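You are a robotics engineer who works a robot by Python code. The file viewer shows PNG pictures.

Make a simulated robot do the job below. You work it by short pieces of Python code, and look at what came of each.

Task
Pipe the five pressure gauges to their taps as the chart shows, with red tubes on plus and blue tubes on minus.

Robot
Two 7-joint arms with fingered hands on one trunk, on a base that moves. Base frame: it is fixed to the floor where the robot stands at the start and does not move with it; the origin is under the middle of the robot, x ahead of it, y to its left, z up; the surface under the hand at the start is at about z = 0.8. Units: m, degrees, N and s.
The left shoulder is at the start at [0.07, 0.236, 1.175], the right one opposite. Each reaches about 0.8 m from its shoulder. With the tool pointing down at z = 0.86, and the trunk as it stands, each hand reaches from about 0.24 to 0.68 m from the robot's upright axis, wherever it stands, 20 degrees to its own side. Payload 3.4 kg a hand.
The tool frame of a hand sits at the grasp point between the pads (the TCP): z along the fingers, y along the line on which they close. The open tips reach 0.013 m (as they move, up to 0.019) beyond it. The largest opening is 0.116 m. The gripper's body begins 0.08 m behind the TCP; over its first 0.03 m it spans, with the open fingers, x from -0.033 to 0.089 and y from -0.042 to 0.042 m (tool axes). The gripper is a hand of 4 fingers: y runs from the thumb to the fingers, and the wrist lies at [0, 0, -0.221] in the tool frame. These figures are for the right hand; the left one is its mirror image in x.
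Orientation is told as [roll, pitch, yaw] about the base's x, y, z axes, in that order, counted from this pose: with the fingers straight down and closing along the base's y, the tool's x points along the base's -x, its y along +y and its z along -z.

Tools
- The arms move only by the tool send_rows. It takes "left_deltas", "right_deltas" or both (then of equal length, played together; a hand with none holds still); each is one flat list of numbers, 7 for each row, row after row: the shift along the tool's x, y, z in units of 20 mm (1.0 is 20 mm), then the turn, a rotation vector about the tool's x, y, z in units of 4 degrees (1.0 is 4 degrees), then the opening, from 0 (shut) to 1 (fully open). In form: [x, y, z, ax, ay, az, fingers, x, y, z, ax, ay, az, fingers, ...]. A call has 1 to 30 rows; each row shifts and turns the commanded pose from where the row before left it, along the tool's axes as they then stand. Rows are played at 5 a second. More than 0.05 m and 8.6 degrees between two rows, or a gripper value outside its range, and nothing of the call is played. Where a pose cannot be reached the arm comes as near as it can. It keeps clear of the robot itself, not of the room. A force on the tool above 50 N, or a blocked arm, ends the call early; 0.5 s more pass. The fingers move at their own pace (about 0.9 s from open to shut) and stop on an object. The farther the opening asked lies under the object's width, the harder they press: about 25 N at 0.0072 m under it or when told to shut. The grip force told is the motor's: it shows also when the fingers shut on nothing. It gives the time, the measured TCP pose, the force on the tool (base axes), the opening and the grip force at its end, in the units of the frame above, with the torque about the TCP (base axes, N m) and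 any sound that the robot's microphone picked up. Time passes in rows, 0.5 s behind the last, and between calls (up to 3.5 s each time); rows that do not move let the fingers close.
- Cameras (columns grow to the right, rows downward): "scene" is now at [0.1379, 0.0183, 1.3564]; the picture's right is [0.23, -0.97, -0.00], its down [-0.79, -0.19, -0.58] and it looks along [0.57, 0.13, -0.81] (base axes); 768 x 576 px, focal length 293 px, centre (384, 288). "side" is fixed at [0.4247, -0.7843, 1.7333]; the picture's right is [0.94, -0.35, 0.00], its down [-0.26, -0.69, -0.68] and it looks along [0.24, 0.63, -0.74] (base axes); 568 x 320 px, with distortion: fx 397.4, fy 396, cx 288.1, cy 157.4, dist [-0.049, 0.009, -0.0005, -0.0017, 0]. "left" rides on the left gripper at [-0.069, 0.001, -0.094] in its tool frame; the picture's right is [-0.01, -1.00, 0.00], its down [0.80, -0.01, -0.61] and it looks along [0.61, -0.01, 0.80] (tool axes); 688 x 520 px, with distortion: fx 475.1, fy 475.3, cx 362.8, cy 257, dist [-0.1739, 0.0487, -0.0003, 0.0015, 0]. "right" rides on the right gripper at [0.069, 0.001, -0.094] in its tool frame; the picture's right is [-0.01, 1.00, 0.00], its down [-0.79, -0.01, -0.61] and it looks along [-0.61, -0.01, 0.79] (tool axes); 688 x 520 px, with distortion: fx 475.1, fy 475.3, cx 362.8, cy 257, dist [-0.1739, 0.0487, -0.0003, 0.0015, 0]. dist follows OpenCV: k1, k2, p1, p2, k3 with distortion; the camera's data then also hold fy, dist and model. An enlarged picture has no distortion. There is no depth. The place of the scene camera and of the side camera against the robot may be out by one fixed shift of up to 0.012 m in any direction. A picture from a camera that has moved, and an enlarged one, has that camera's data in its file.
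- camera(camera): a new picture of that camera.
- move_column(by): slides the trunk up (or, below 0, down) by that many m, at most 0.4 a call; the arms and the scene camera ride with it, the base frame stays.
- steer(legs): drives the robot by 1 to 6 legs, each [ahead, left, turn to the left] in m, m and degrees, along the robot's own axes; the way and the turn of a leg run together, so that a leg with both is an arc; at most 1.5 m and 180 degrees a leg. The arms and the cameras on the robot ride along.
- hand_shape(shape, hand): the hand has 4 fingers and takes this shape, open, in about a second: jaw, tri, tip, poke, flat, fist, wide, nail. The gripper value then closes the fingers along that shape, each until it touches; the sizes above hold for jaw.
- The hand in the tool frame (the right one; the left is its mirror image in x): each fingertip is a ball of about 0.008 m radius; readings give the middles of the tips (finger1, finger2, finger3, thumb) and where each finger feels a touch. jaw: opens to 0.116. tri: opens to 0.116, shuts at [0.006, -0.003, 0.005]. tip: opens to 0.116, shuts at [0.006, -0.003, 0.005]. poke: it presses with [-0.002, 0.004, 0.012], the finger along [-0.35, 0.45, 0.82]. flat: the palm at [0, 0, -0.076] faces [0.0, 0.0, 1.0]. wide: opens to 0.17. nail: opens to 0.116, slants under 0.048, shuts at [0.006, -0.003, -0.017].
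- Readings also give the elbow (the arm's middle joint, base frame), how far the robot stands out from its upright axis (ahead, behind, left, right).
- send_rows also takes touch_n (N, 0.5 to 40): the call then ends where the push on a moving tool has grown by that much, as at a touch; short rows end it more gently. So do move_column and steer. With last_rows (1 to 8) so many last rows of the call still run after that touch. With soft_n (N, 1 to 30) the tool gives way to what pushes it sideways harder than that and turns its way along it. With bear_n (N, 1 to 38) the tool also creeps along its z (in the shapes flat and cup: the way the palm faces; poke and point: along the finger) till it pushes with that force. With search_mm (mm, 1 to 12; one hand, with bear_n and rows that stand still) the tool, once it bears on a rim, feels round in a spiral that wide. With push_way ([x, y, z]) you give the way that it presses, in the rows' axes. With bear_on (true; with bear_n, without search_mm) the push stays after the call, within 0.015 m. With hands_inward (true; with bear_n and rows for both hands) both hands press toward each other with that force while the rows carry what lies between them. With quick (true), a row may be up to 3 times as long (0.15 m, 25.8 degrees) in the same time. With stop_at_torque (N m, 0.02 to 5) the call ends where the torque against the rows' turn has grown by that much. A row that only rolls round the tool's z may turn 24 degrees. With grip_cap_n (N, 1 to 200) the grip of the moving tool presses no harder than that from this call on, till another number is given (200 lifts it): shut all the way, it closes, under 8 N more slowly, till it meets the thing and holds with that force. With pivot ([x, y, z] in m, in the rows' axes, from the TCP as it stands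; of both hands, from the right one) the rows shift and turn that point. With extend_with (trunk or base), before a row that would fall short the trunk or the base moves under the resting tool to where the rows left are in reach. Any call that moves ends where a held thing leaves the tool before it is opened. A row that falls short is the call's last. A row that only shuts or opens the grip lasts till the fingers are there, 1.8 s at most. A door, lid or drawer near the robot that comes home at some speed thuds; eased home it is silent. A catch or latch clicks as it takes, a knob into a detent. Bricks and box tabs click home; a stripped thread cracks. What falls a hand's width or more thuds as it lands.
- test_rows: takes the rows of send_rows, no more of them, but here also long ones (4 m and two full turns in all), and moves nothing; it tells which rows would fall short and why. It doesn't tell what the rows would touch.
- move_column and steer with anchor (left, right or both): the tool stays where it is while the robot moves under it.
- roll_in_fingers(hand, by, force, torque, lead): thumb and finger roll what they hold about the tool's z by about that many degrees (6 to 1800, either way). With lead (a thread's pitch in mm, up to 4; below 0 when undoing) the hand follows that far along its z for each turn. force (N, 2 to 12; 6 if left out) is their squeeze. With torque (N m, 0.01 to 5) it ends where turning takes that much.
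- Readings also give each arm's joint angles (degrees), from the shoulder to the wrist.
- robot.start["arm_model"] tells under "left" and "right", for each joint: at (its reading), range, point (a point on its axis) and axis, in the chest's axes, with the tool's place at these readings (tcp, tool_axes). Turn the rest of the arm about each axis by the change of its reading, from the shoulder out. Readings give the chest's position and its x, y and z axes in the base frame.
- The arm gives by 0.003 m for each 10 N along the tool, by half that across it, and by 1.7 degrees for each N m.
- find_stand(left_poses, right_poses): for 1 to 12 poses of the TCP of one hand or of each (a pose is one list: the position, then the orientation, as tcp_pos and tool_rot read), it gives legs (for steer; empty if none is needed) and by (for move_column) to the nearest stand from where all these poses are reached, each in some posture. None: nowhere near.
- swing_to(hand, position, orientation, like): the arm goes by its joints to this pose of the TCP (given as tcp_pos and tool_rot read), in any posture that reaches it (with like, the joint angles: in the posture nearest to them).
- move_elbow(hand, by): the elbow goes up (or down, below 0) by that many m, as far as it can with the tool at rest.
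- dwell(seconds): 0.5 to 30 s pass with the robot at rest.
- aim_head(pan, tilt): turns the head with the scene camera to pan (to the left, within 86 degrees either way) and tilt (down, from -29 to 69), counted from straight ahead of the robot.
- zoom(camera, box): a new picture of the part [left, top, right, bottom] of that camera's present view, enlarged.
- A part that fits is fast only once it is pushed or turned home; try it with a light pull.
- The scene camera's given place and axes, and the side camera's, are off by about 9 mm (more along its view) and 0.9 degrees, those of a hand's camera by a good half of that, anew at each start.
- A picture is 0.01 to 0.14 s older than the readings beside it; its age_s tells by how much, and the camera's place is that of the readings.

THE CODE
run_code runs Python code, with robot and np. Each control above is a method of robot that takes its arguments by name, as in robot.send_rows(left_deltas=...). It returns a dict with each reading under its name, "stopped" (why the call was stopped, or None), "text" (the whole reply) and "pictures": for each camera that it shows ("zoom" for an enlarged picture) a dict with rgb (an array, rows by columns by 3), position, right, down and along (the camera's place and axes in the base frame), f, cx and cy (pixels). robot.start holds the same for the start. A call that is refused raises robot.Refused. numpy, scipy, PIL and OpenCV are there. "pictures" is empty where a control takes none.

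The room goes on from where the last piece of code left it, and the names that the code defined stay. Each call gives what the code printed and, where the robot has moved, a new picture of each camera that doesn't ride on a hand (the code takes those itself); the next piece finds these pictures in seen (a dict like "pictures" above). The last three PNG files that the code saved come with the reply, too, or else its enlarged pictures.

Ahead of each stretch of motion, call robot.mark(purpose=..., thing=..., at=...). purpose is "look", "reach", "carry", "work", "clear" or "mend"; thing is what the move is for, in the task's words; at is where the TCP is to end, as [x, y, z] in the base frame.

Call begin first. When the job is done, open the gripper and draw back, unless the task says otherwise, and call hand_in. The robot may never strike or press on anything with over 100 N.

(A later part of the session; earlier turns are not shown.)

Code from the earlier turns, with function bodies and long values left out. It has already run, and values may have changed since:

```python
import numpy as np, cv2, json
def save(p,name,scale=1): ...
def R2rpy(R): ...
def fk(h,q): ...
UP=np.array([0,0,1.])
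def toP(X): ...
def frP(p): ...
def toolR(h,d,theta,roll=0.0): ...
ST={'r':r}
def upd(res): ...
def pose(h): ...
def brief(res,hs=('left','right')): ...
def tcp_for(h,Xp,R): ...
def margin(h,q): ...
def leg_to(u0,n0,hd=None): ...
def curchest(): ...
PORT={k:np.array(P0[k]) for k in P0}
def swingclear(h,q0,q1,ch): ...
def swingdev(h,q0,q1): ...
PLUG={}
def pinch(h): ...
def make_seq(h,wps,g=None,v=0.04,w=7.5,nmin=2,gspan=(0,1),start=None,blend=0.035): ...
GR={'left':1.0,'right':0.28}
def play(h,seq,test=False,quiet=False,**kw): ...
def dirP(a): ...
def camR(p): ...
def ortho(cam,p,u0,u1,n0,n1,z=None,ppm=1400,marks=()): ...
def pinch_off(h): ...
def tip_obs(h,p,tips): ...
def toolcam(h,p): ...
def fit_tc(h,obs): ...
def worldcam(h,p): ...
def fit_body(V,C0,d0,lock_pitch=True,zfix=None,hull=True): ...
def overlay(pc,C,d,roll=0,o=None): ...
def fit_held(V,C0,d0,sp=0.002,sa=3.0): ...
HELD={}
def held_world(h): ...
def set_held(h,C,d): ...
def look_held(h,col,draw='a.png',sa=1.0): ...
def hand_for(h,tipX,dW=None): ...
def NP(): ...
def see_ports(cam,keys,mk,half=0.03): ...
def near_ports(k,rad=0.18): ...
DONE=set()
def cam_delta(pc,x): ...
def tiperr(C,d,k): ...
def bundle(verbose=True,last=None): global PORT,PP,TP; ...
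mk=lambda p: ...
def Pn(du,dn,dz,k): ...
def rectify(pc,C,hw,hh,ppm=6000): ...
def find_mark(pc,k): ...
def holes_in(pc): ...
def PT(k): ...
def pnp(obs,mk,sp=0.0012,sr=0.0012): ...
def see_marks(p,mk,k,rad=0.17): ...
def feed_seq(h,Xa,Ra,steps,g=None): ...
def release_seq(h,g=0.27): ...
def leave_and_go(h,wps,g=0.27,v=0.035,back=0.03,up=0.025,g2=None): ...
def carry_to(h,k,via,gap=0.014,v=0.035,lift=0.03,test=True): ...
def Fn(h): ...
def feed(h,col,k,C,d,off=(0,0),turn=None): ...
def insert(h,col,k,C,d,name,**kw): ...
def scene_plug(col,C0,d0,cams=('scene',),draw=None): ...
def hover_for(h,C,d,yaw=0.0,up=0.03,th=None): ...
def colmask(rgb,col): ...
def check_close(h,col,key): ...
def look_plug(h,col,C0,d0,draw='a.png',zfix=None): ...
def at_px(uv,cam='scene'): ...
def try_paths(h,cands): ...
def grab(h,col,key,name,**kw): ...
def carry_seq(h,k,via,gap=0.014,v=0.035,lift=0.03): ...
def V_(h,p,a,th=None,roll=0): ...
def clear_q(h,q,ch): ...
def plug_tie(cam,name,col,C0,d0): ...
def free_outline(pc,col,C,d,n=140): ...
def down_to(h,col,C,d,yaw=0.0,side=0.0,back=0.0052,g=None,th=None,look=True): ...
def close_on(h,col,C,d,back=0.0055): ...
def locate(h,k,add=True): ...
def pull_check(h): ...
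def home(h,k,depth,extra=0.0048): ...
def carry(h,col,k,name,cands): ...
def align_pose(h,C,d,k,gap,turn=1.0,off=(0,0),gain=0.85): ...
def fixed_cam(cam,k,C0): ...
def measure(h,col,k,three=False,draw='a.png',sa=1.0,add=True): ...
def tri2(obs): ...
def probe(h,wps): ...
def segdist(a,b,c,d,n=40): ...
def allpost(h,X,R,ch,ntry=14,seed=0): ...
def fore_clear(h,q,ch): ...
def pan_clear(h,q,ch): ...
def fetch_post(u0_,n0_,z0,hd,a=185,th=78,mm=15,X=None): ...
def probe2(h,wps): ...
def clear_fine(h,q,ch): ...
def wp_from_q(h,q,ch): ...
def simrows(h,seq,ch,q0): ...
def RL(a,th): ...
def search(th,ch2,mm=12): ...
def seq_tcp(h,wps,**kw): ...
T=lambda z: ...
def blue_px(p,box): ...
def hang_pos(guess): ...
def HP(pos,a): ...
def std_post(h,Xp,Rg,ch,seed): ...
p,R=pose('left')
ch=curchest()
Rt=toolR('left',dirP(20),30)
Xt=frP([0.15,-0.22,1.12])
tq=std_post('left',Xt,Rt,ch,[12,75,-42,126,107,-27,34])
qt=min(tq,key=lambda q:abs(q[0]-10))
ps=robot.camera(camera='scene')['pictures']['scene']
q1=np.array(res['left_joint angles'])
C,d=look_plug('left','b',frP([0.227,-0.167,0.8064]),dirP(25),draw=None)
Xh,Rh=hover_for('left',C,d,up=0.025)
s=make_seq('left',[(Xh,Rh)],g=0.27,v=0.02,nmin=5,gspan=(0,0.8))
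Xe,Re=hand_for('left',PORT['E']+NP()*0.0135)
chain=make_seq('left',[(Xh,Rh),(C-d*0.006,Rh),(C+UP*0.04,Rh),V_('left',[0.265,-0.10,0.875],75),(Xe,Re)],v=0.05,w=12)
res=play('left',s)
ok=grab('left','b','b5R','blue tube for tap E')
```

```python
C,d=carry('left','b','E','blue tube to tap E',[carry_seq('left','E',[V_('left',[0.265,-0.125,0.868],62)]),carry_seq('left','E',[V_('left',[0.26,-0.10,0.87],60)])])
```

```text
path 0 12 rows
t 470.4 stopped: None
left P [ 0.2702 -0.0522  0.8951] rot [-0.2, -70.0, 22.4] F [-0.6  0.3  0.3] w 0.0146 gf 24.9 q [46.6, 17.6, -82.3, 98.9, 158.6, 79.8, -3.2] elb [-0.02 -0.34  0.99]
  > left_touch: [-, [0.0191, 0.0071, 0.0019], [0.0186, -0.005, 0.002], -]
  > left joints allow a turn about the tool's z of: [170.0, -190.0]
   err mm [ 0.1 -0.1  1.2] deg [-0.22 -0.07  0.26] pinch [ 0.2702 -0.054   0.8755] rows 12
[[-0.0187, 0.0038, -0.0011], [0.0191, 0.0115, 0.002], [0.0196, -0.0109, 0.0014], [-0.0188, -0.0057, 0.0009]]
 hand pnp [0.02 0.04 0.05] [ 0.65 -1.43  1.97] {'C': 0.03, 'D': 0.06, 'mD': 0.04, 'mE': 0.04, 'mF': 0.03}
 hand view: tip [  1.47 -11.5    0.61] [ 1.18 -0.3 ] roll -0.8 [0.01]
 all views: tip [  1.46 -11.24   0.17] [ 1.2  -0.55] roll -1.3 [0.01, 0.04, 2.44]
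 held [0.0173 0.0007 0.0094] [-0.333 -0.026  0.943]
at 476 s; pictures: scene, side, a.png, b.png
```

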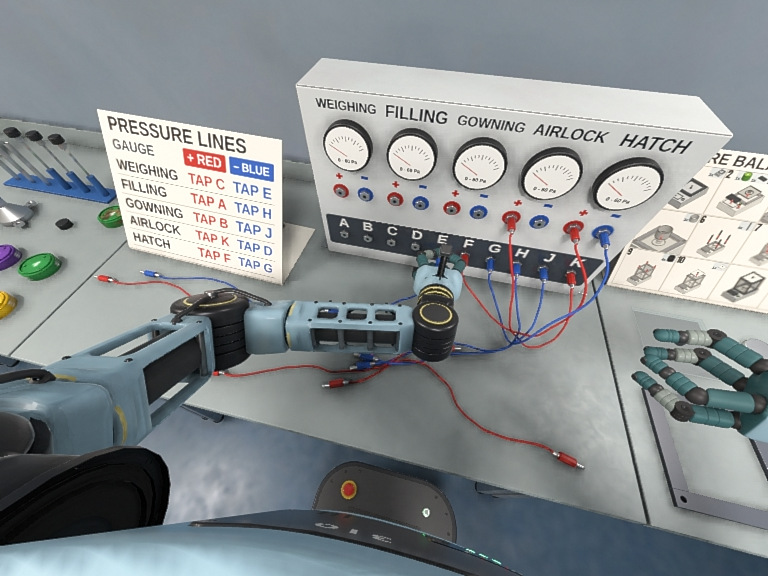

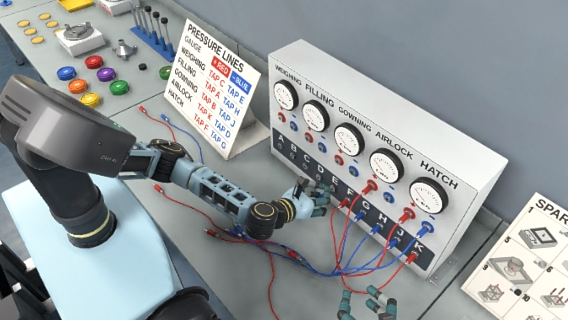

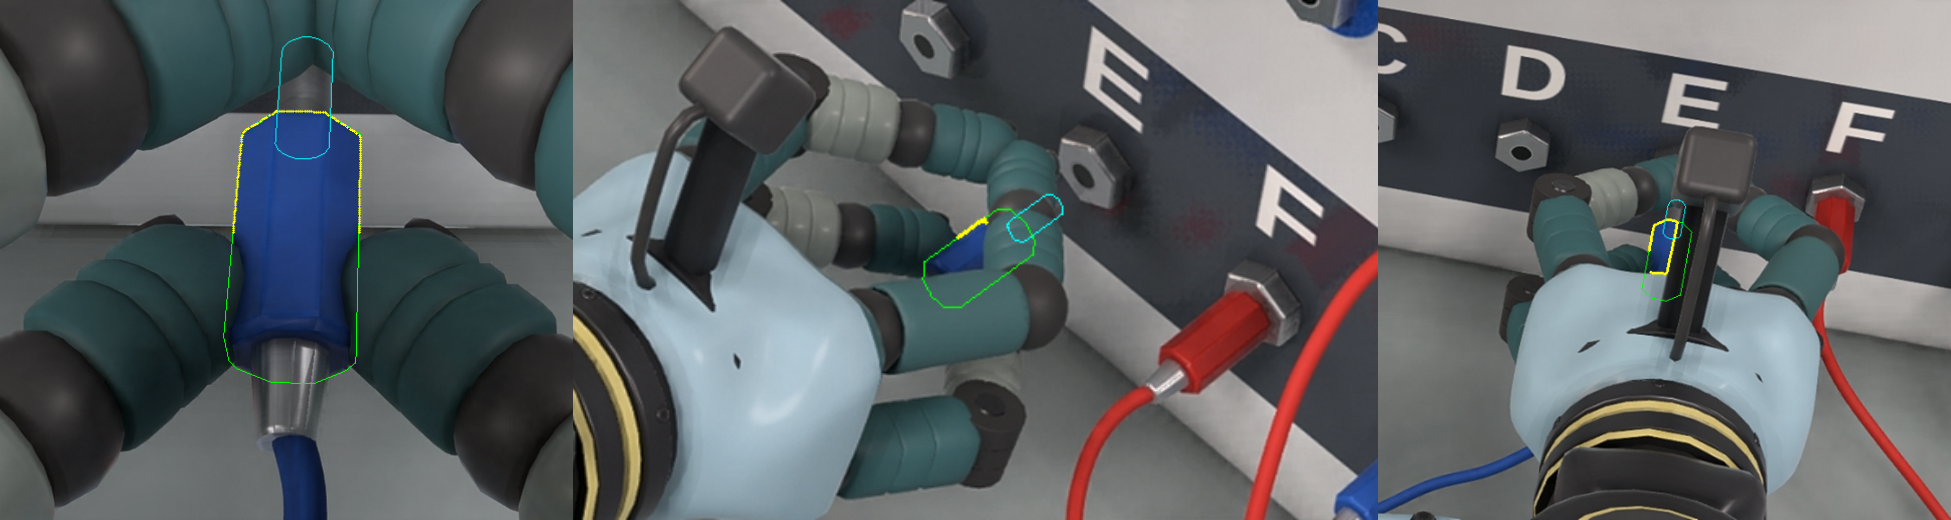

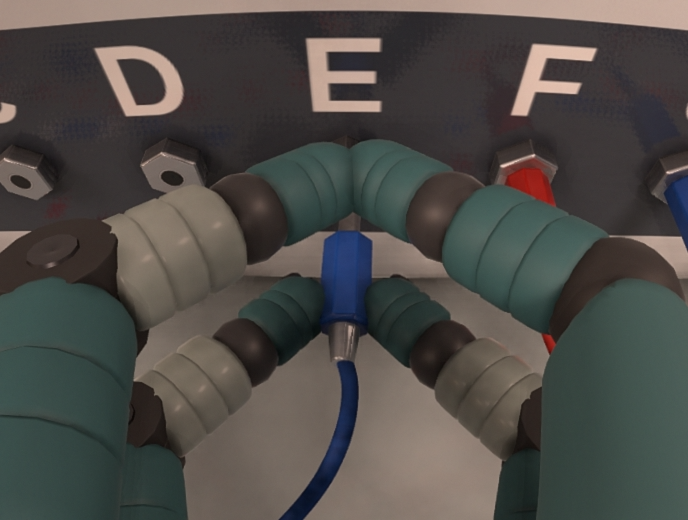

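```python
def stroke_ok(h,C,d,k):
    Xa,Ra=align_pose(h,C,d,k,0.0,turn=1.0);t=play(h,feed_seq(h,Xa,Ra,[-0.006,0,0.006,0.012,0.02]),test=True).split('\n')[0];print(t[:200]);return t.startswith('every')
if stroke_ok('left',C,d,'E'):
    ok,C,d=insert('left','b','E',C,d,'blue tube into tap E');print(ok)
```

```text
every row is in reach
t 479.6 stopped: None
left P [ 0.2692 -0.0359  0.8935] rot [-0.2, -70.0, 22.4] F [ 0.2 -2.5  0.7] w 0.0146 gf 25.0 q [36.9, 14.6, -70.2, 95.8, 152.2, 73.2, -12.1] elb [-0.01 -0.37  0.96]
  > left_touch: [-, [0.0192, 0.0071, 0.0018], [0.018, -0.0067, 0.0022], -]
  > left joints allow a turn about the tool's z of: [170.0, -140.0]
   err mm [ 0.3  0.9 -1.5] deg [0. 0. 0.] pinch [ 0.2692 -0.0377  0.8739] rows 7
 hand pnp [ 0.02 -0.    0.02] [ 0.16 -1.04  0.37] {'mD': 0.03, 'mF': 0.02}
 hand view: tip [0.1  3.06 1.  ] [ 1.2  -0.18] roll 0.4 [0.03]
 held [0.0166 0.0006 0.0083] [-0.339 -0.027  0.941]
t 482.3 stopped: None
left P [ 0.2699 -0.0253  0.8934] rot [-0.1, -69.8, 22.2] F [ -0.4 -11.4  -1.1] w 0.0146 gf 25.0 q [35.2, 12.7, -66.4, 93.3, 151.3, 70.3, -14.9] elb [-0.   -0.37  0.96]
  > left_touch: [-, [0.0194, 0.0066, 0.0015], [0.0188, -0.0058, 0.0015], -]
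  > left joints allow a turn about the tool's z of: [170.0, -120.0]
  > heard: snap
   err mm [ 0.8 -4.7 -0.1] deg [-0.2   0.03 -0.11] pinch [ 0.2699 -0.0272  0.8738] rows 7
t 483.3 stopped: None
left P [ 0.2689 -0.0265  0.8929] rot [-0.1, -70.3, 22.4] F [ 0.1  7.1 -0.1] w 0.0141 gf 24.6 q [34.6, 13.0, -66.6, 94.3, 150.1, 70.9, -14.5] elb [ 0.   -0.38  0.96]
  > left_touch: [-, [0.0179, 0.0066, 0.0026], [0.019, -0.006, 0.0019], -]
  > left joints allow a turn about the tool's z of: [170.0, -120.0]
   err mm [-1.   8.6 -0.5] deg [0.5  0.01 0.2 ] pinch [ 0.269  -0.0282  0.8733] rows 4
 pull 7.1 N, moved -0.9 mm
True
at 483 s; pictures: scene, side, a.png, c.png
```

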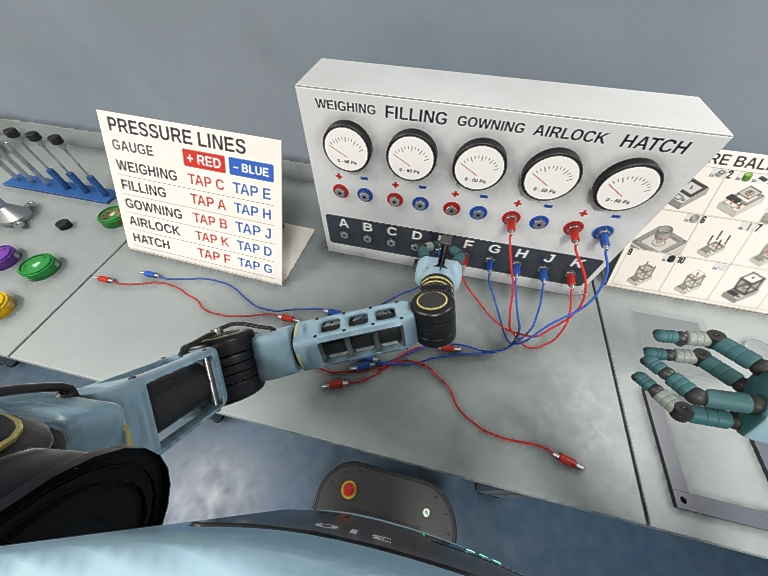

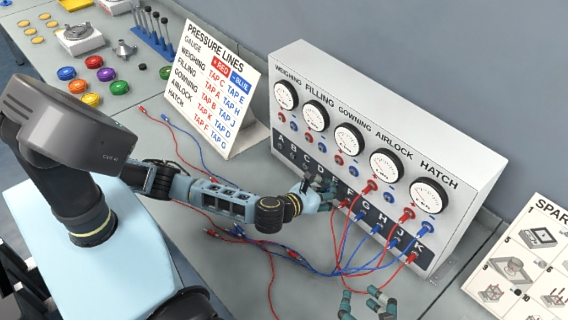

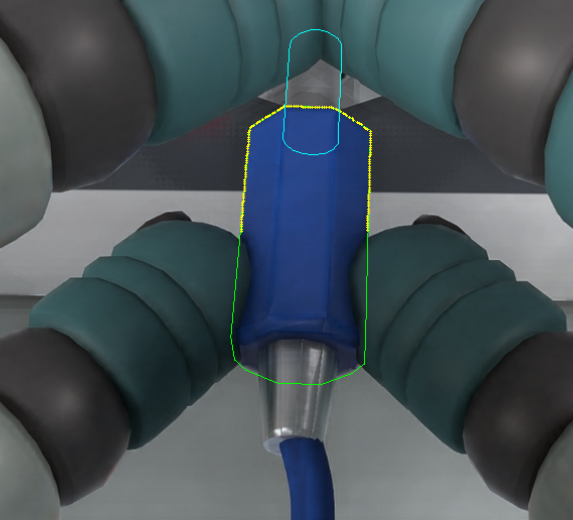

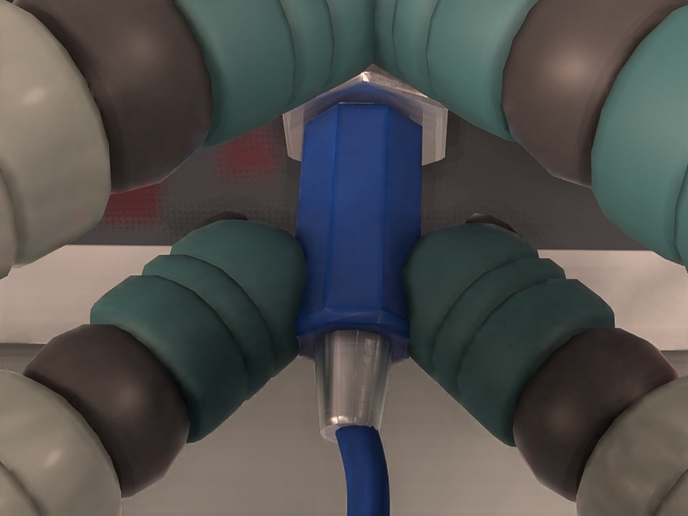

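```python
DONE.add('E')
Cb2,db2=frP([0.072,-0.174,0.8064]),dirP(0)
try: Cb2,db2=scene_plug('b',Cb2,db2,cams=('side',))
except Exception as e: print(e)
Xh,Rh=hover_for('left',Cb2,db2,yaw=8,up=0.025)
c1=[leave_and_go('left',[V_('left',[0.22,-0.13,0.90],55,th),V_('left',[0.13,-0.17,0.87],20,th),(Xh,Rh)],back=0.03,up=0.02) for th in (20,10,28)]
ch=curchest();q=np.array(ST['r']['left_joint angles'])
for s in c1: print(len(s),play('left',s,test=True).split('\n')[0][:150],simrows('left',s,ch,q)[-1].round(0))
HELD['left']=(np.array([0.0168,0.0003,0.0085]),np.array([-0.342,0,0.94]))
for k,h in (('A-','left'),('G-','left'),('G+','left'),('D','right'),('C','right')):
    if h=='right': HELD['right']=(np.array([-0.0168,0.0003,0.0085]),np.array([0.342,0,0.94]))
    Xe,Re=hand_for(h,PORT[k]+NP()*0.0135);qs=[x for x in allpost(h,tcp_for(h,Xe,Re),Re,ch,10) if margin(h,x)>3]
    for sg in (1,-1):
        qq=[x for x in qs if x[5]*sg>0]
        if qq: x=max(qq,key=lambda x:margin(h,x));print(k,h,x.round(0),round(margin(h,x)),toP(ch[0]+ch[1]@fk(h,x)[2][3]).round(2))
```

```text
'NoneType' object has no attribute 'mean'
17 every row is in reach [  62.   70. -101.   88.  171.  -54.  -32.]
17 every row is in reach [  6.  53. -20.  88. 125. -68.  -5.]
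17 left hand would fall short: row 8, 9, 10, 11, 12, 13, 14, 15 (row 8: joint 5 at its end (1 is at the shoulder); short by 0.016 m and 7.0 degrees; anot [ 104.   48. -166.   88.  219.  -61.  -62.]
A- left [  87.  -17. -105.   68. -158.   81.   12.] 6 [ 0.14 -0.29  1.16]
A- left [ 56. -18. -72.  68. -19. -81. 165.] 5 [ 0.15 -0.32  1.04]
G- left [ 31.  -7. -50.  96. 146.  76. -40.] 16 [ 0.09 -0.38  0.96]
G- left [ 108.   -1. -123.   96.   33.  -77. -149.] 22 [ 0.07 -0.27  1.24]
G+ left [ 23.  -6. -41. 105. 145.  71. -50.] 17 [ 0.08 -0.42  0.93]
G+ left [ 37.   7. -54. 105. -23. -80. 146.] 26 [ 0.02 -0.36  0.96]
D right [ 29.  -3. -59.  83. 141.  65. -21.] 20 [ 0.47 -0.4   0.94]
D right [  84.   -3. -121.   83.   13.  -78. -151.] 20 [ 0.47 -0.27  1.13]
C right [ 42.  -9. -73.  69. 149.  71.  -9.] 14 [ 0.44 -0.36  0.98]
C right [  74.  -10. -112.   69.    7.  -77. -160.] 12 [ 0.43 -0.29  1.09]
at 485 s; pictures: scene, side, 1558_zoom.png
```

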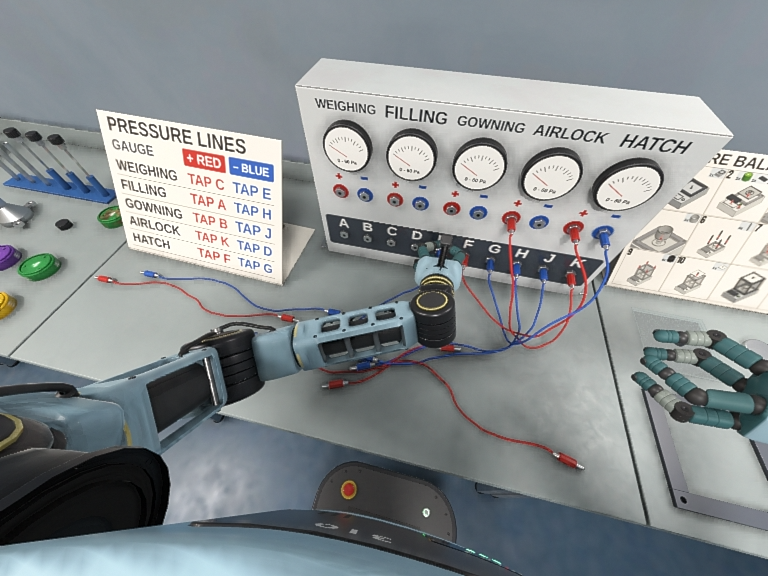

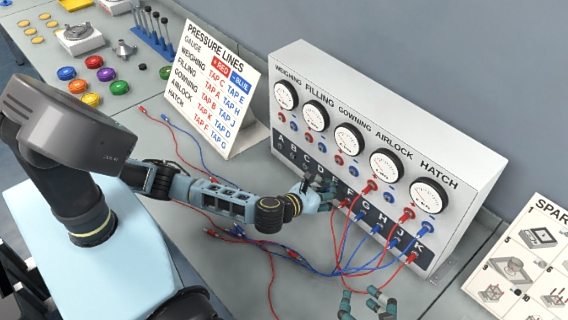

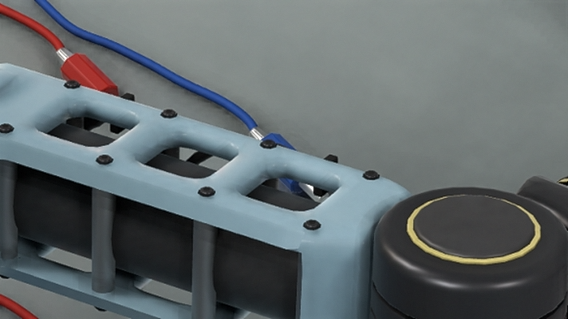

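```python
s=c1[1]
robot.mark(purpose='clear',thing='blue tube in tap E',at=s[5][0].tolist())
robot.mark(purpose='reach',thing='blue tube for AIRLOCK minus port',at=s[-1][0].tolist())
res=play('left',s)
PLUG['b2R']=(Cb2,db2)
ok=grab('left','b','b2R','blue tube for AIRLOCK minus port',yaw=6);print(ok)
```

```text
t 491.1 stopped: None
left P [ 0.061  -0.1788  0.8536] rot [-1.0, -70.5, -59.8] F [-0.4  1.1  0.3] w 0.03 gf 0.2 q [5.5, 54.8, -21.4, 89.0, 128.0, -67.8, -5.7] elb [-0.18 -0.5   1.01]
  > left joints allow a turn about the tool's z of: [170.0, -190.0]
   err mm [-2.8 -5.1  1.6] deg [-0.26 -0.54 -0.17] pinch [ 0.0594 -0.1792  0.834 ] rows 17
plug [ 0.0735 -0.1769  0.8058] ang 0.4 roll 1.9 res [0.01]
t 493.7 stopped: stopped in row 9 (left hand): the force on the tool changed by as much as was asked; the commanded pose now lies on the row's line, as far along as the tool got
left P [ 0.0718 -0.1751  0.8262] rot [-0.3, -69.4, -62.0] F [-0.9  0.   2.2] w 0.0299 gf 0.1 q [8.5, 50.6, -24.7, 84.2, 124.4, -69.0, -8.0] elb [-0.17 -0.49  1.  ]
  > left_touch: [-, [0.0237, 0.0264, 0.0129], [0.0239, -0.025, 0.0114], -]
  > left joints allow a turn about the tool's z of: [170.0, -190.0]
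  > stopped in row 9 (left hand): the force on the tool changed by as much as was asked; the commanded pose now lies on the row's line, as far along as the tool got
   err mm [1.7 1.6 4.5] deg [-0.17  0.58 -0.09] pinch [ 0.0698 -0.1754  0.8067] rows 11
plug [ 0.0736 -0.1755  0.8053] ang 0.3 roll 1.3 res [0.02]
 plug centre from pinch: along 3.8 side -0.2 up -1.4
t 495.5 stopped: None
left P [ 0.0689 -0.1759  0.8263] rot [-0.4, -69.4, -62.0] F [0.1 0.7 1.4] w 0.0035 gf 24.8 q [8.5, 50.7, -24.6, 84.1, 124.5, -69.2, -8.0] elb [-0.17 -0.49  1.  ]
  > left_touch: [-, [0.0186, 0.0066, 0.0055], [0.019, -0.0062, 0.0041], -]
  > left joints allow a turn about the tool's z of: [170.0, -190.0]
   err mm [-1.2 -0.8  0.1] deg [-0.03 -0.   -0.09] pinch [ 0.0669 -0.1762  0.8068] rows 2
[[-0.0194, 0.0045, 0.0037], [0.0189, 0.0116, 0.0059], [0.0188, -0.0119, 0.0042], [-0.0188, -0.0057, 0.0025]]
held tool [0.0186 0.0007 0.0091] [-0.349 -0.035  0.936] world [ 0.0708 -0.1751  0.8057] ang 4.2 pitch -0.1 roll -0.2 [0.02]
True
at 496 s; pictures: scene, side, a.png, b.png, c.png
```

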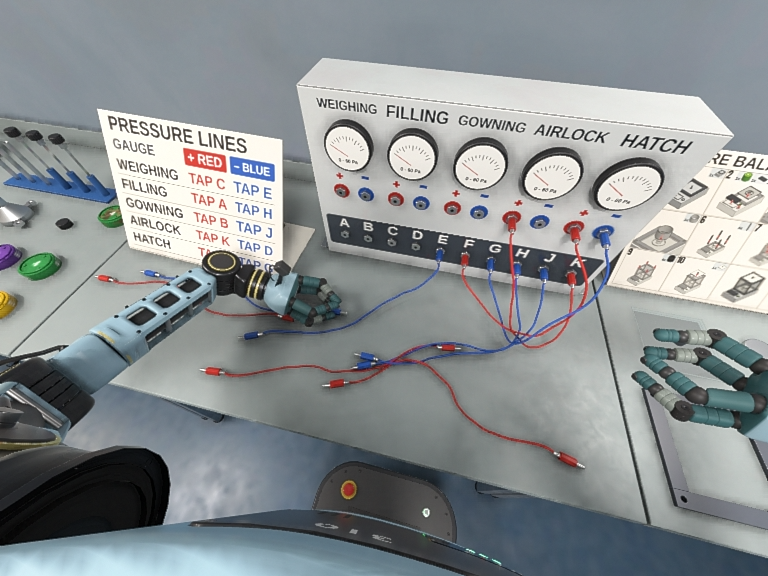

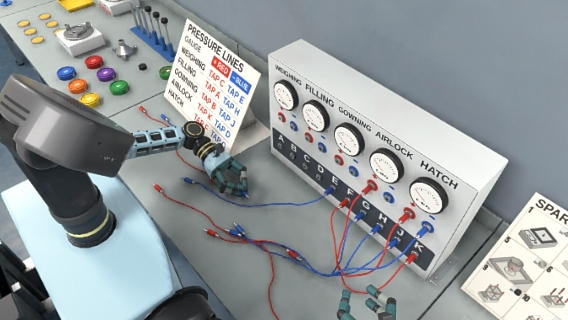

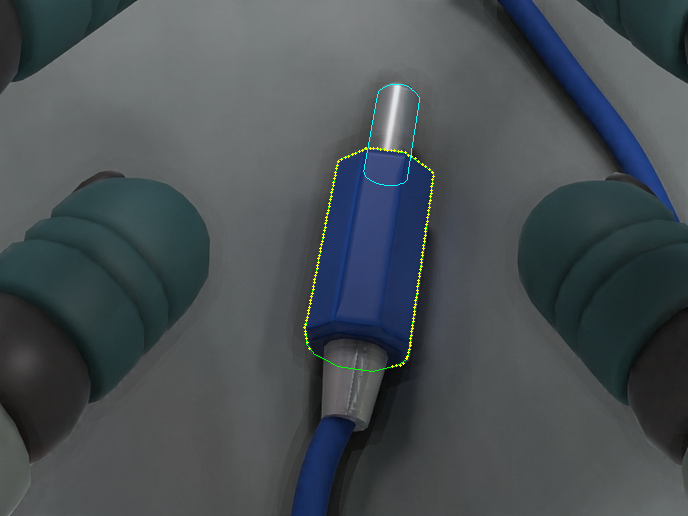

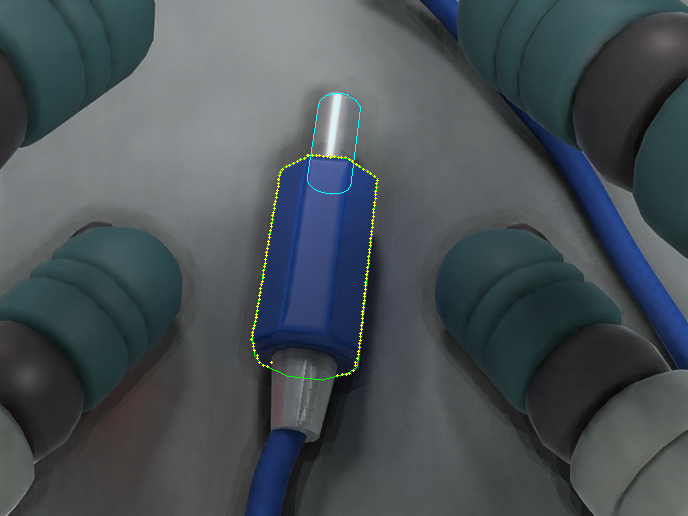

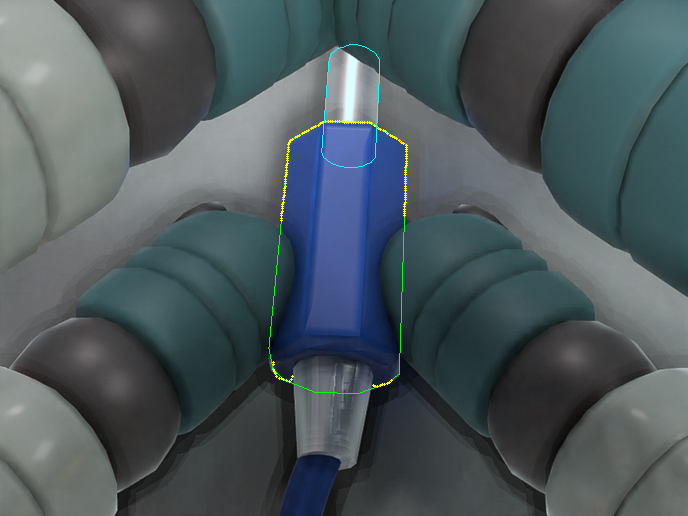

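```python
X,R=pinch('left')
s=make_seq('left',[(X+UP*0.025,R),V_('left',[0.19,-0.17,0.875],22)],v=0.03)
print(play('left',s,test=True).split('\n')[0])
robot.mark(purpose='carry',thing='blue tube to AIRLOCK minus port',at=(PORT['A-']-NP()*0.045+UP*0.02).tolist())
res=play('left',s);print(res['left_fingertips']);look_held('left','b',draw='a.png')
if abs(HELD['left'][0][0]-0.018)<0.003:
    res=upd(robot.steer(legs=[leg_to(0.385,-0.628)]));brief(res);print(toP(res['chest position']),res['robot x, y, heading'],res['left_fingertips'])
```

```text
every row is in reach
t 497.5 stopped: None
left P [ 0.1918 -0.1691  0.8947] rot [0.6, -70.1, -47.2] F [0.5 0.7 0.6] w 0.0034 gf 24.7 q [7.5, 54.4, -33.5, 115.4, 104.8, -32.0, 27.3] elb [-0.18 -0.49  1.01]
  > left_touch: [-, [0.0192, 0.0062, 0.0038], [0.0196, -0.0066, 0.0039], -]
  > left joints allow a turn about the tool's z of: [200.0, -180.0]
   err mm [0.1 0.2 0.1] deg [ 0.23 -0.02 -0.06] pinch [ 0.1901 -0.1697  0.8751] rows 7
[[-0.0194, 0.0045, 0.0037], [0.0186, 0.0122, 0.0038], [0.0188, -0.0119, 0.0042], [-0.0188, -0.0057, 0.0025]]
held tool [0.0189 0.0009 0.0095] [-0.35  -0.042  0.936] world [ 0.1937 -0.1673  0.8737] ang 19.5 pitch 0.6 roll 0.1 [0.02]
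t 501.9 stopped: None
left P [ 0.2973 -0.1823  0.8941] rot [0.7, -70.2, -46.8] F [-0.7  0.7 -0.9] w 0.0034 gf 24.7 q [7.6, 54.3, -33.5, 115.3, 104.9, -32.1, 27.2] elb [-0.07 -0.51  1.01]
right P [ 0.6607 -0.2577  1.0018] rot [-0.6, 70.1, -98.9] F [-0.   0.2  0.4] w 0.0303 gf 0.0 q [-25.4, 28.6, 42.9, 127.0, 107.4, -84.4, 32.1] elb [ 0.76 -0.63  0.96]
  > left_touch: [-, [0.0191, 0.0072, 0.0037], [0.019, -0.0062, 0.0037], -]
[ 0.38111141 -0.62286093  1.1735    ] [0.2409, -0.5241, 21.7] [[-0.0194, 0.0045, 0.0037], [0.0186, 0.0122, 0.0038], [0.0188, -0.0119, 0.0042], [-0.0188, -0.0057, 0.0025]]
at 502 s; pictures: scene, side, a.png
```

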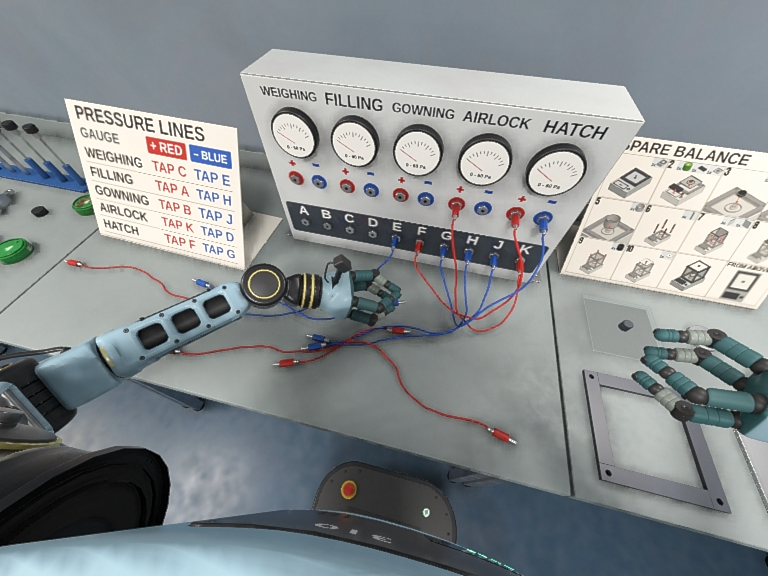

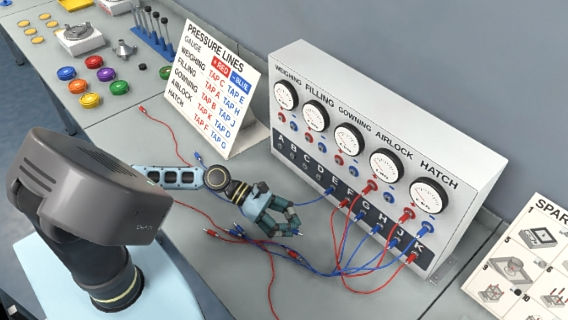

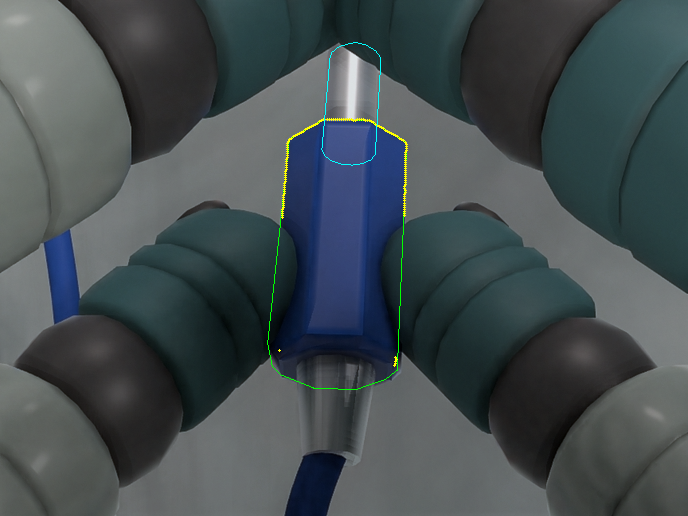

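```python
cands=[carry_seq('left','A-',[V_('left',[0.39,-0.17,0.96],a1,t1),V_('left',[0.425,-0.115,0.992],a2,t2)],lift=0) for a1,t1,a2,t2 in ((40,20,72,20),(40,12,70,14),(35,26,70,24),(35,8,65,10))]
ch=curchest();q=np.array(ST['r']['left_joint angles'])
for s in cands:
    Xe,Re=s[-1][0],s[-1][1];full=s+[(Xe+NP()*x,Re,0) for x in (0.015,0.032)]
    print(len(s),play('left',full,test=True).split('\n')[0][:160],simrows('left',full,ch,q)[-1].round(0))
```

```text
13 every row is in reach [ 29. -16. -42.  89. -39. -70. 134.]
13 left hand would fall short: row 10 (row 10: the arm would meet the robot's body; short by 0.006 m and 3.0 degrees; another posture of the arm reaches the last p [ 17. -31. -30.  89. -52. -58. 121.]
13 every row is in reach [ 37.  -8. -51.  89. -31. -75. 143.]
13 every row is in reach [ 11. -41. -22.  89. -60. -49. 114.]
at 502 s; pictures: scene, side
```

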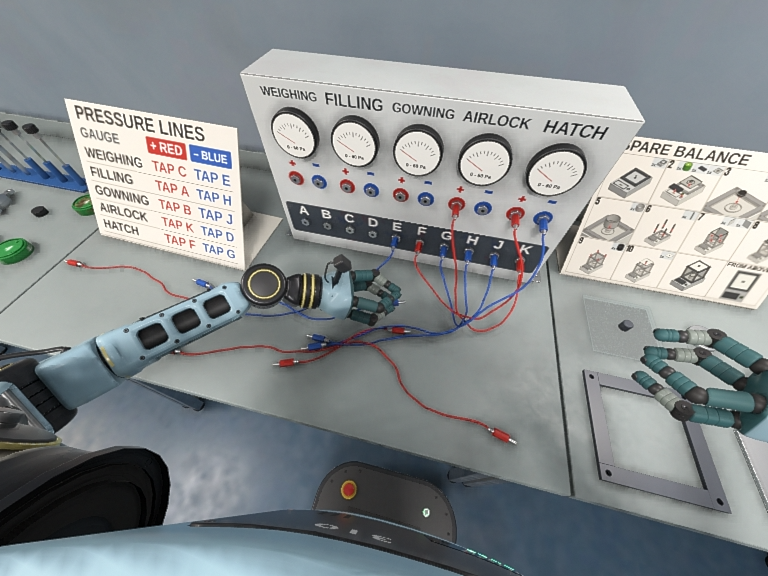

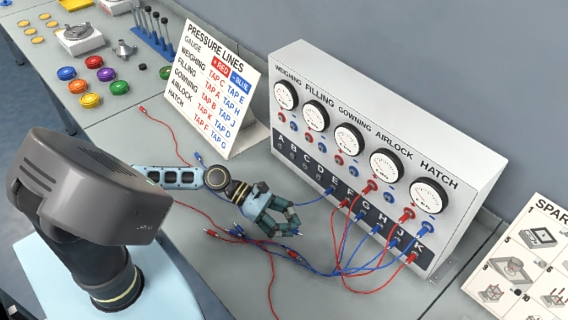

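```python
C,d=carry('left','b','A-','blue tube to AIRLOCK minus port',[cands[2],cands[0]])
```

```text
path 0 13 rows
t 505.8 stopped: None
left P [ 0.4328 -0.0512  1.0108] rot [0.4, -69.3, 22.4] F [-0.   0.2  0.2] w 0.0034 gf 25.4 q [30.7, -8.1, -51.3, 97.6, -35.1, -78.9, 140.0] elb [ 0.2  -0.4   0.95]
  > left_touch: [-, [0.0186, 0.007, 0.0051], [0.0193, -0.0061, 0.0042], -]
  > left joints allow a turn about the tool's z of: [360.0, -10.0]
   err mm [ 0.1 -0.4  0.6] deg [-0.22  0.14  0.21] pinch [ 0.4328 -0.0533  0.9913] rows 13
[[-0.0194, 0.0045, 0.0037], [0.0186, 0.0122, 0.0038], [0.0188, -0.0119, 0.0042], [-0.0188, -0.0057, 0.0025]]
 hand pnp [0.02 0.06 0.06] [-0.07 -0.33  1.04] {'G-': 0.04, 'mA+': 0.07, 'mA-': 0.05, 'mH+': 0.05}
 hand view: tip [  0.2  -14.16   0.97] [-0.45 -0.02] roll 0.3 [0.03]
 all views: tip [ -0.03 -13.75   0.61] [-1.1  0.6] roll -0.0 [0.04, 0.08]
 held [0.0185 0.0004 0.0092] [-0.363  0.004  0.932]
at 506 s; pictures: scene, side, a.png, b.png
```

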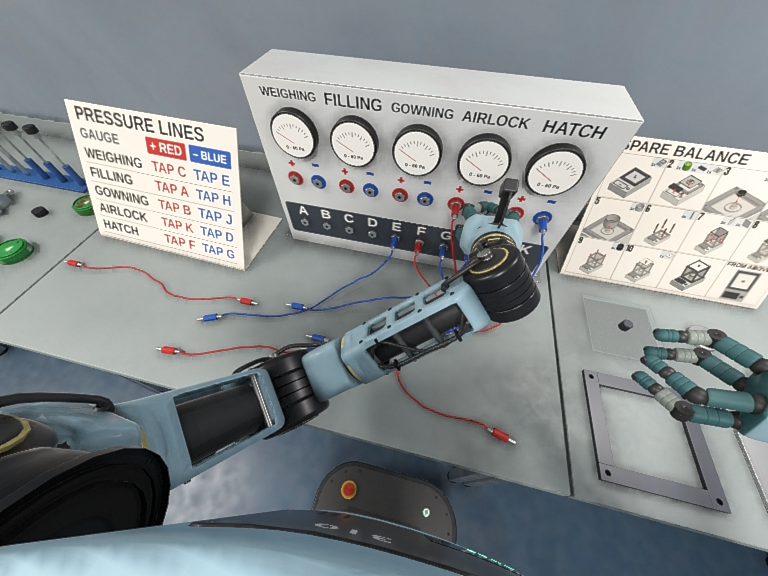

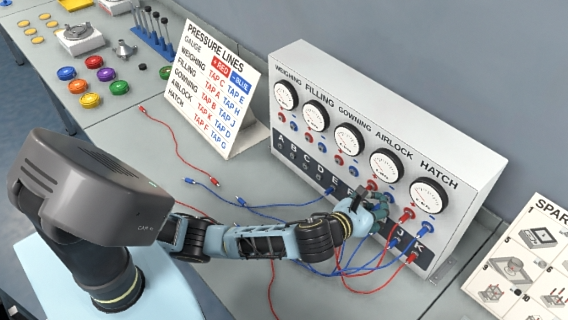

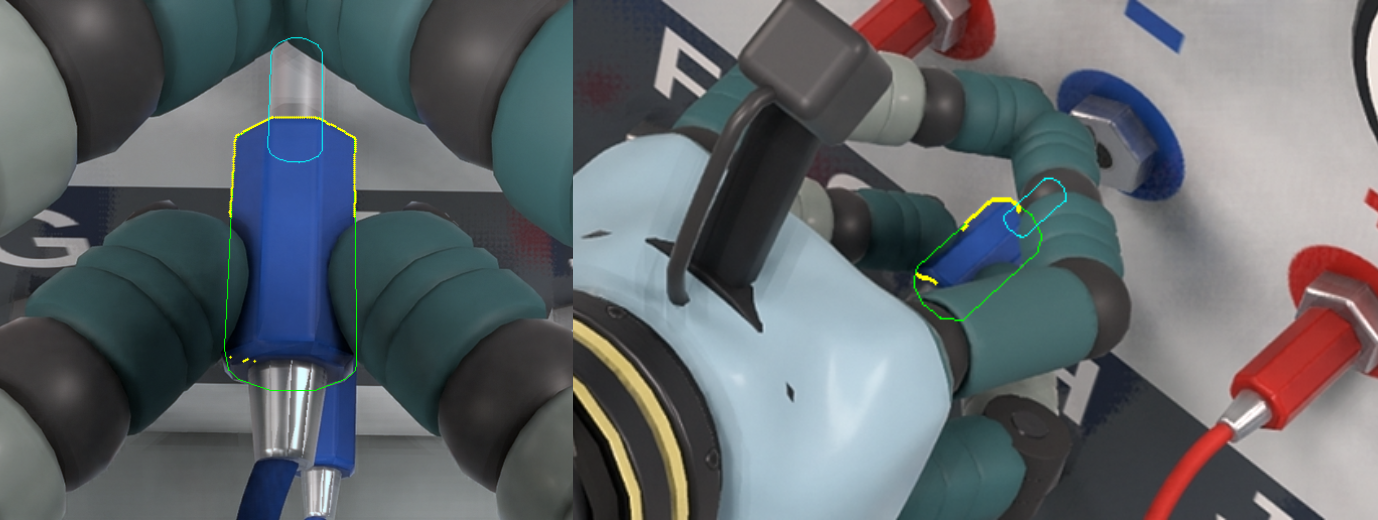

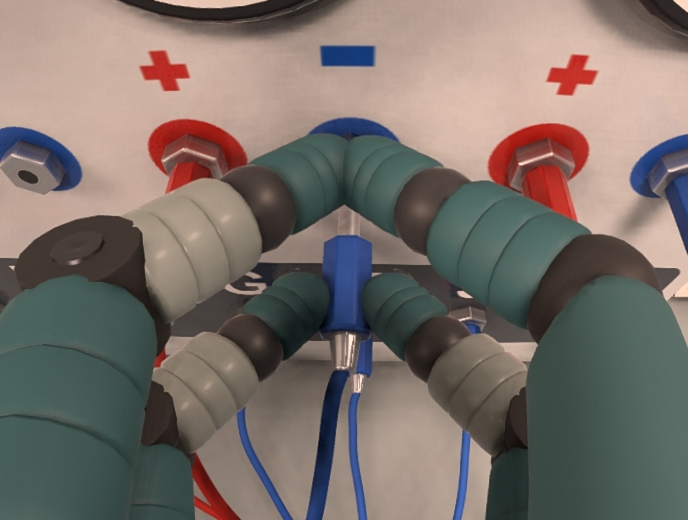

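```python
robot.mark(purpose='work',thing='blue tube into AIRLOCK minus port',at=tcp_for('left',PORT['A-']-NP()*0.019,pose('left')[1]).tolist())
ok,C,d=feed('left','b','A-',C,d,off=(0,-0.0002));print(ok)
```

```text
t 508.0 stopped: None
left P [ 0.4318 -0.034   1.0103] rot [0.3, -69.3, 22.4] F [-1.5 -3.2  0.2] w 0.0034 gf 24.9 q [32.6, -9.1, -49.4, 93.7, -34.0, -76.6, 139.8] elb [ 0.21 -0.39  0.96]
  > left_touch: [-, [0.019, 0.0073, 0.004], [0.0196, -0.006, 0.0043], -]
  > left joints allow a turn about the tool's z of: [360.0, -10.0]
   err mm [-0.9 -0.7  0.2] deg [ 0.   -0.04 -0.09] pinch [ 0.4318 -0.036   0.9908] rows 8
 hand pnp [0.01 0.01 0.03] [ 0.78 -0.88  0.87] {'mA+': 0.04, 'mA-': 0.01, 'mH+': 0.03}
 hand view: tip [ 0.    3.72 -0.32] [-0.5   0.49] roll 0.5 [0.02]
 held [0.0193 0.0006 0.0093] [-0.361 -0.005  0.932]
True
at 508 s; pictures: scene, side, a.png
```

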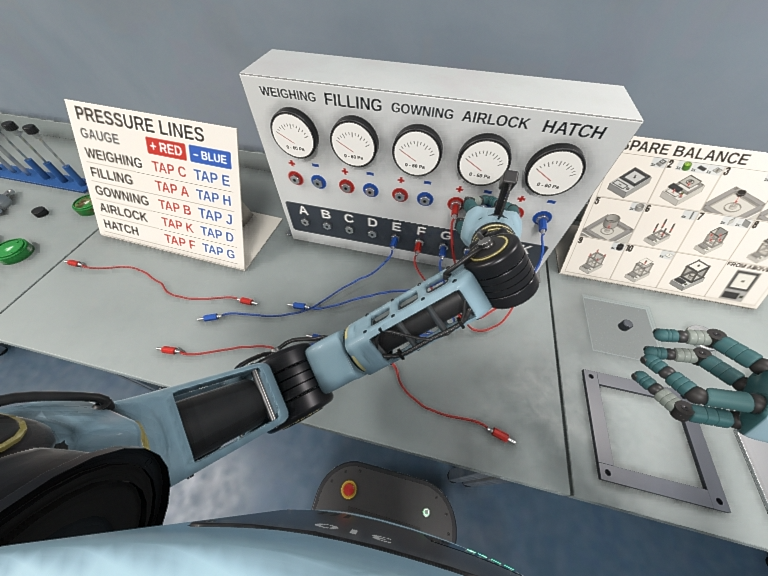

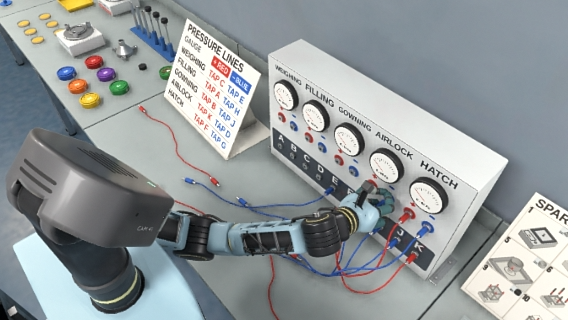

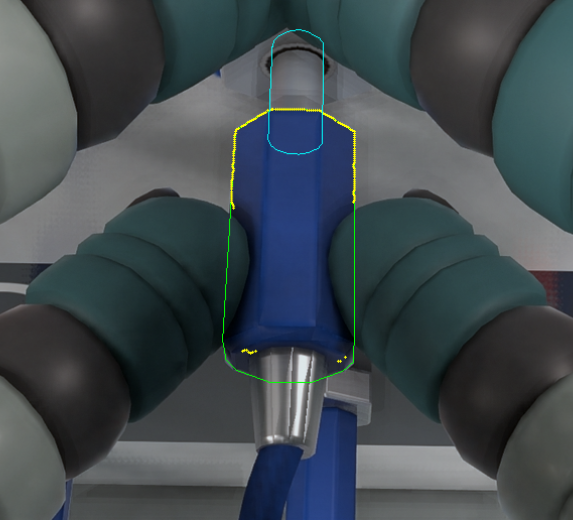

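```python
ok=home('left','A-',3.72);print(ok);look_held('left','b',draw='a.png')
```

```text
t 509.8 stopped: None
left P [ 0.4328 -0.0233  1.0105] rot [0.1, -68.8, 22.4] F [ -1.2 -11.   -1.5] w 0.0038 gf 25.1 q [34.0, -9.8, -48.1, 91.0, -33.0, -75.2, 139.5] elb [ 0.21 -0.39  0.97]
  > left_touch: [-, [0.0189, 0.0064, 0.0042], [0.0193, -0.0063, 0.0041], -]
  > left joints allow a turn about the tool's z of: [360.0, -10.0]
  > heard: snap
   err mm [ 1.1 -3.9  0.2] deg [-0.5  -0.08 -0.19] pinch [ 0.4328 -0.0255  0.991 ] rows 7
t 510.6 stopped: None
left P [ 0.4305 -0.0258  1.0105] rot [0.2, -69.5, 22.4] F [0.1 4.7 0.1] w 0.0038 gf 25.0 q [33.1, -9.4, -48.6, 92.3, -34.0, -75.2, 139.8] elb [ 0.21 -0.39  0.96]
  > left_touch: [-, [0.0183, 0.0061, 0.0038], [0.0192, -0.0065, 0.0032], -]
  > left joints allow a turn about the tool's z of: [360.0, -10.0]
   err mm [-2.4  6.9  0. ] deg [0.7  0.05 0.09] pinch [ 0.4305 -0.0278  0.991 ] rows 4
 pull 4.7 N, moved -2.3 mm
True
held tool [0.0169 0.0006 0.0108] [-0.362 -0.005  0.932] world [ 0.4298 -0.0217  0.9909] ang 90.9 pitch 0.7 roll 5.8 [0.08]
at 511 s; pictures: scene, side, c.png, a.png
```

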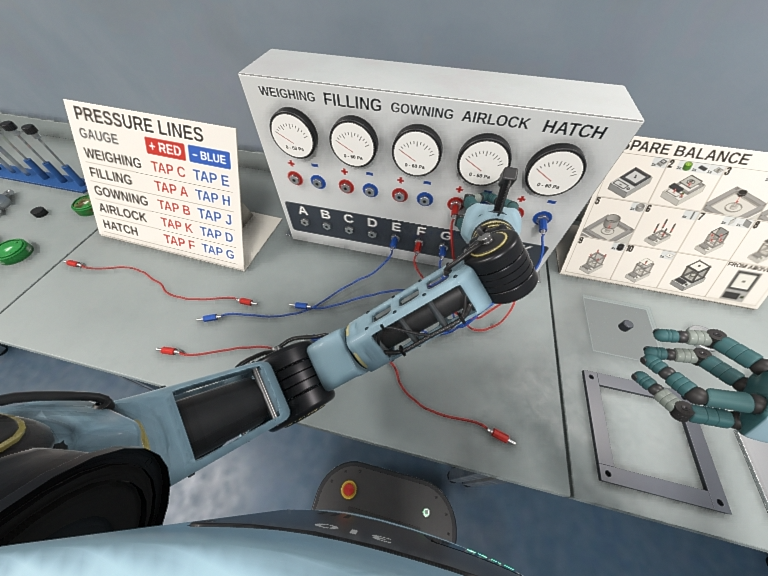

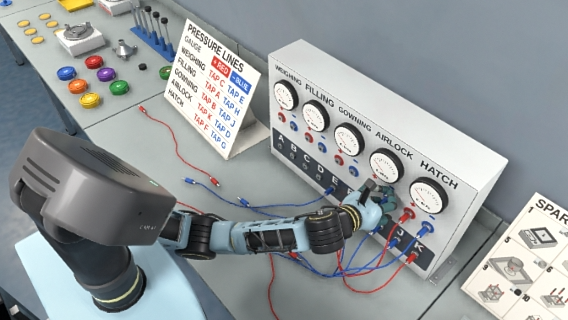

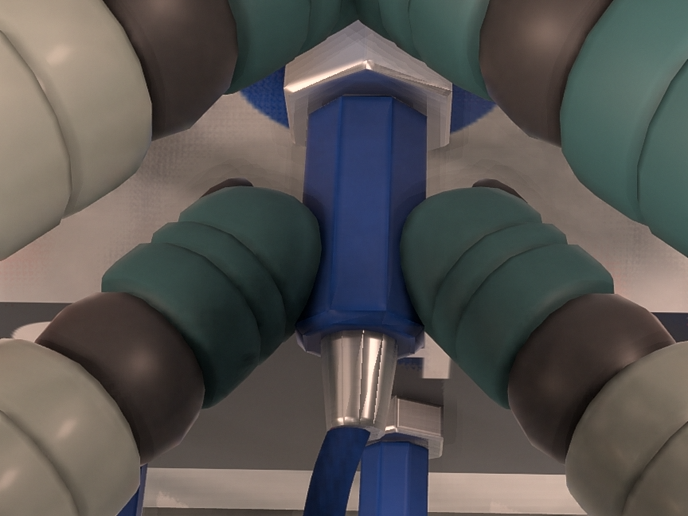

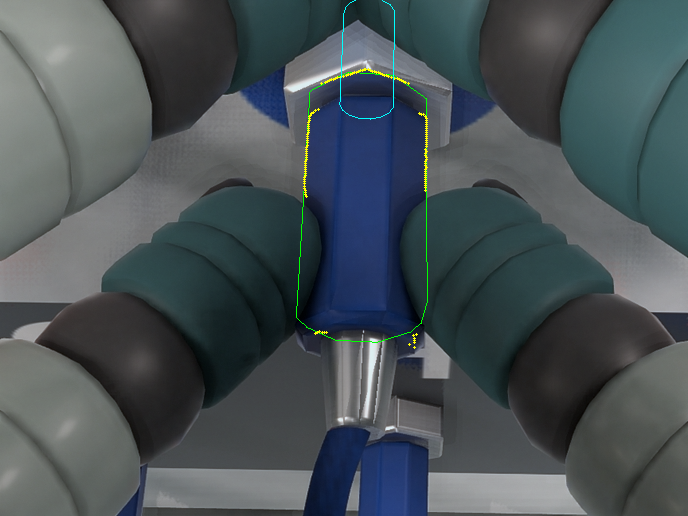

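```python
DONE.add('A-')
C,d=scene_plug('r',at_px((502,436)),dirP(-10),draw='a.png');PLUG['r5R']=(C,d)
ch=curchest();q=np.array(ST['r']['left_joint angles'])
for yaw in (0,10):
    Xh,Rh=hover_for('left',C,d,yaw=yaw,up=0.025)
    for th in (20,10,28):
        s=leave_and_go('left',[V_('left',[0.455,-0.16,0.99],50,th),V_('left',[0.51,-0.29,0.90],10,th),(Xh,Rh)],g=0.21,g2=0.27,back=0.042,up=0.018)
        full=s+[(s[-1][0]-UP*0.028,Rh,0.27)]
        print(yaw,th,len(s),play('left',full,test=True).split('\n')[0][:170],simrows('left',full,ch,q)[-1].round(0))
```

```text
seen [ 0.5308 -0.3501  0.8064] -13.6 rms 0.17
0 20 20 every row is in reach [ 43.  28. -90. 100. 115. -26.  12.]
0 10 20 every row is in reach [  72.   19. -124.  100.   28.   16.  120.]
0 28 20 every row is in reach [ 24.  24. -69. 100.  94. -41.  19.]
10 20 19 every row is in reach [ 46.  30. -98. 107.  98.  -9.  33.]
10 10 19 every row is in reach [  58.   27. -111.  107.   27.    2.  113.]
10 28 19 every row is in reach [ 21.  28. -72. 107.  82. -29.  32.]
at 511 s; pictures: scene, side, a.png
```

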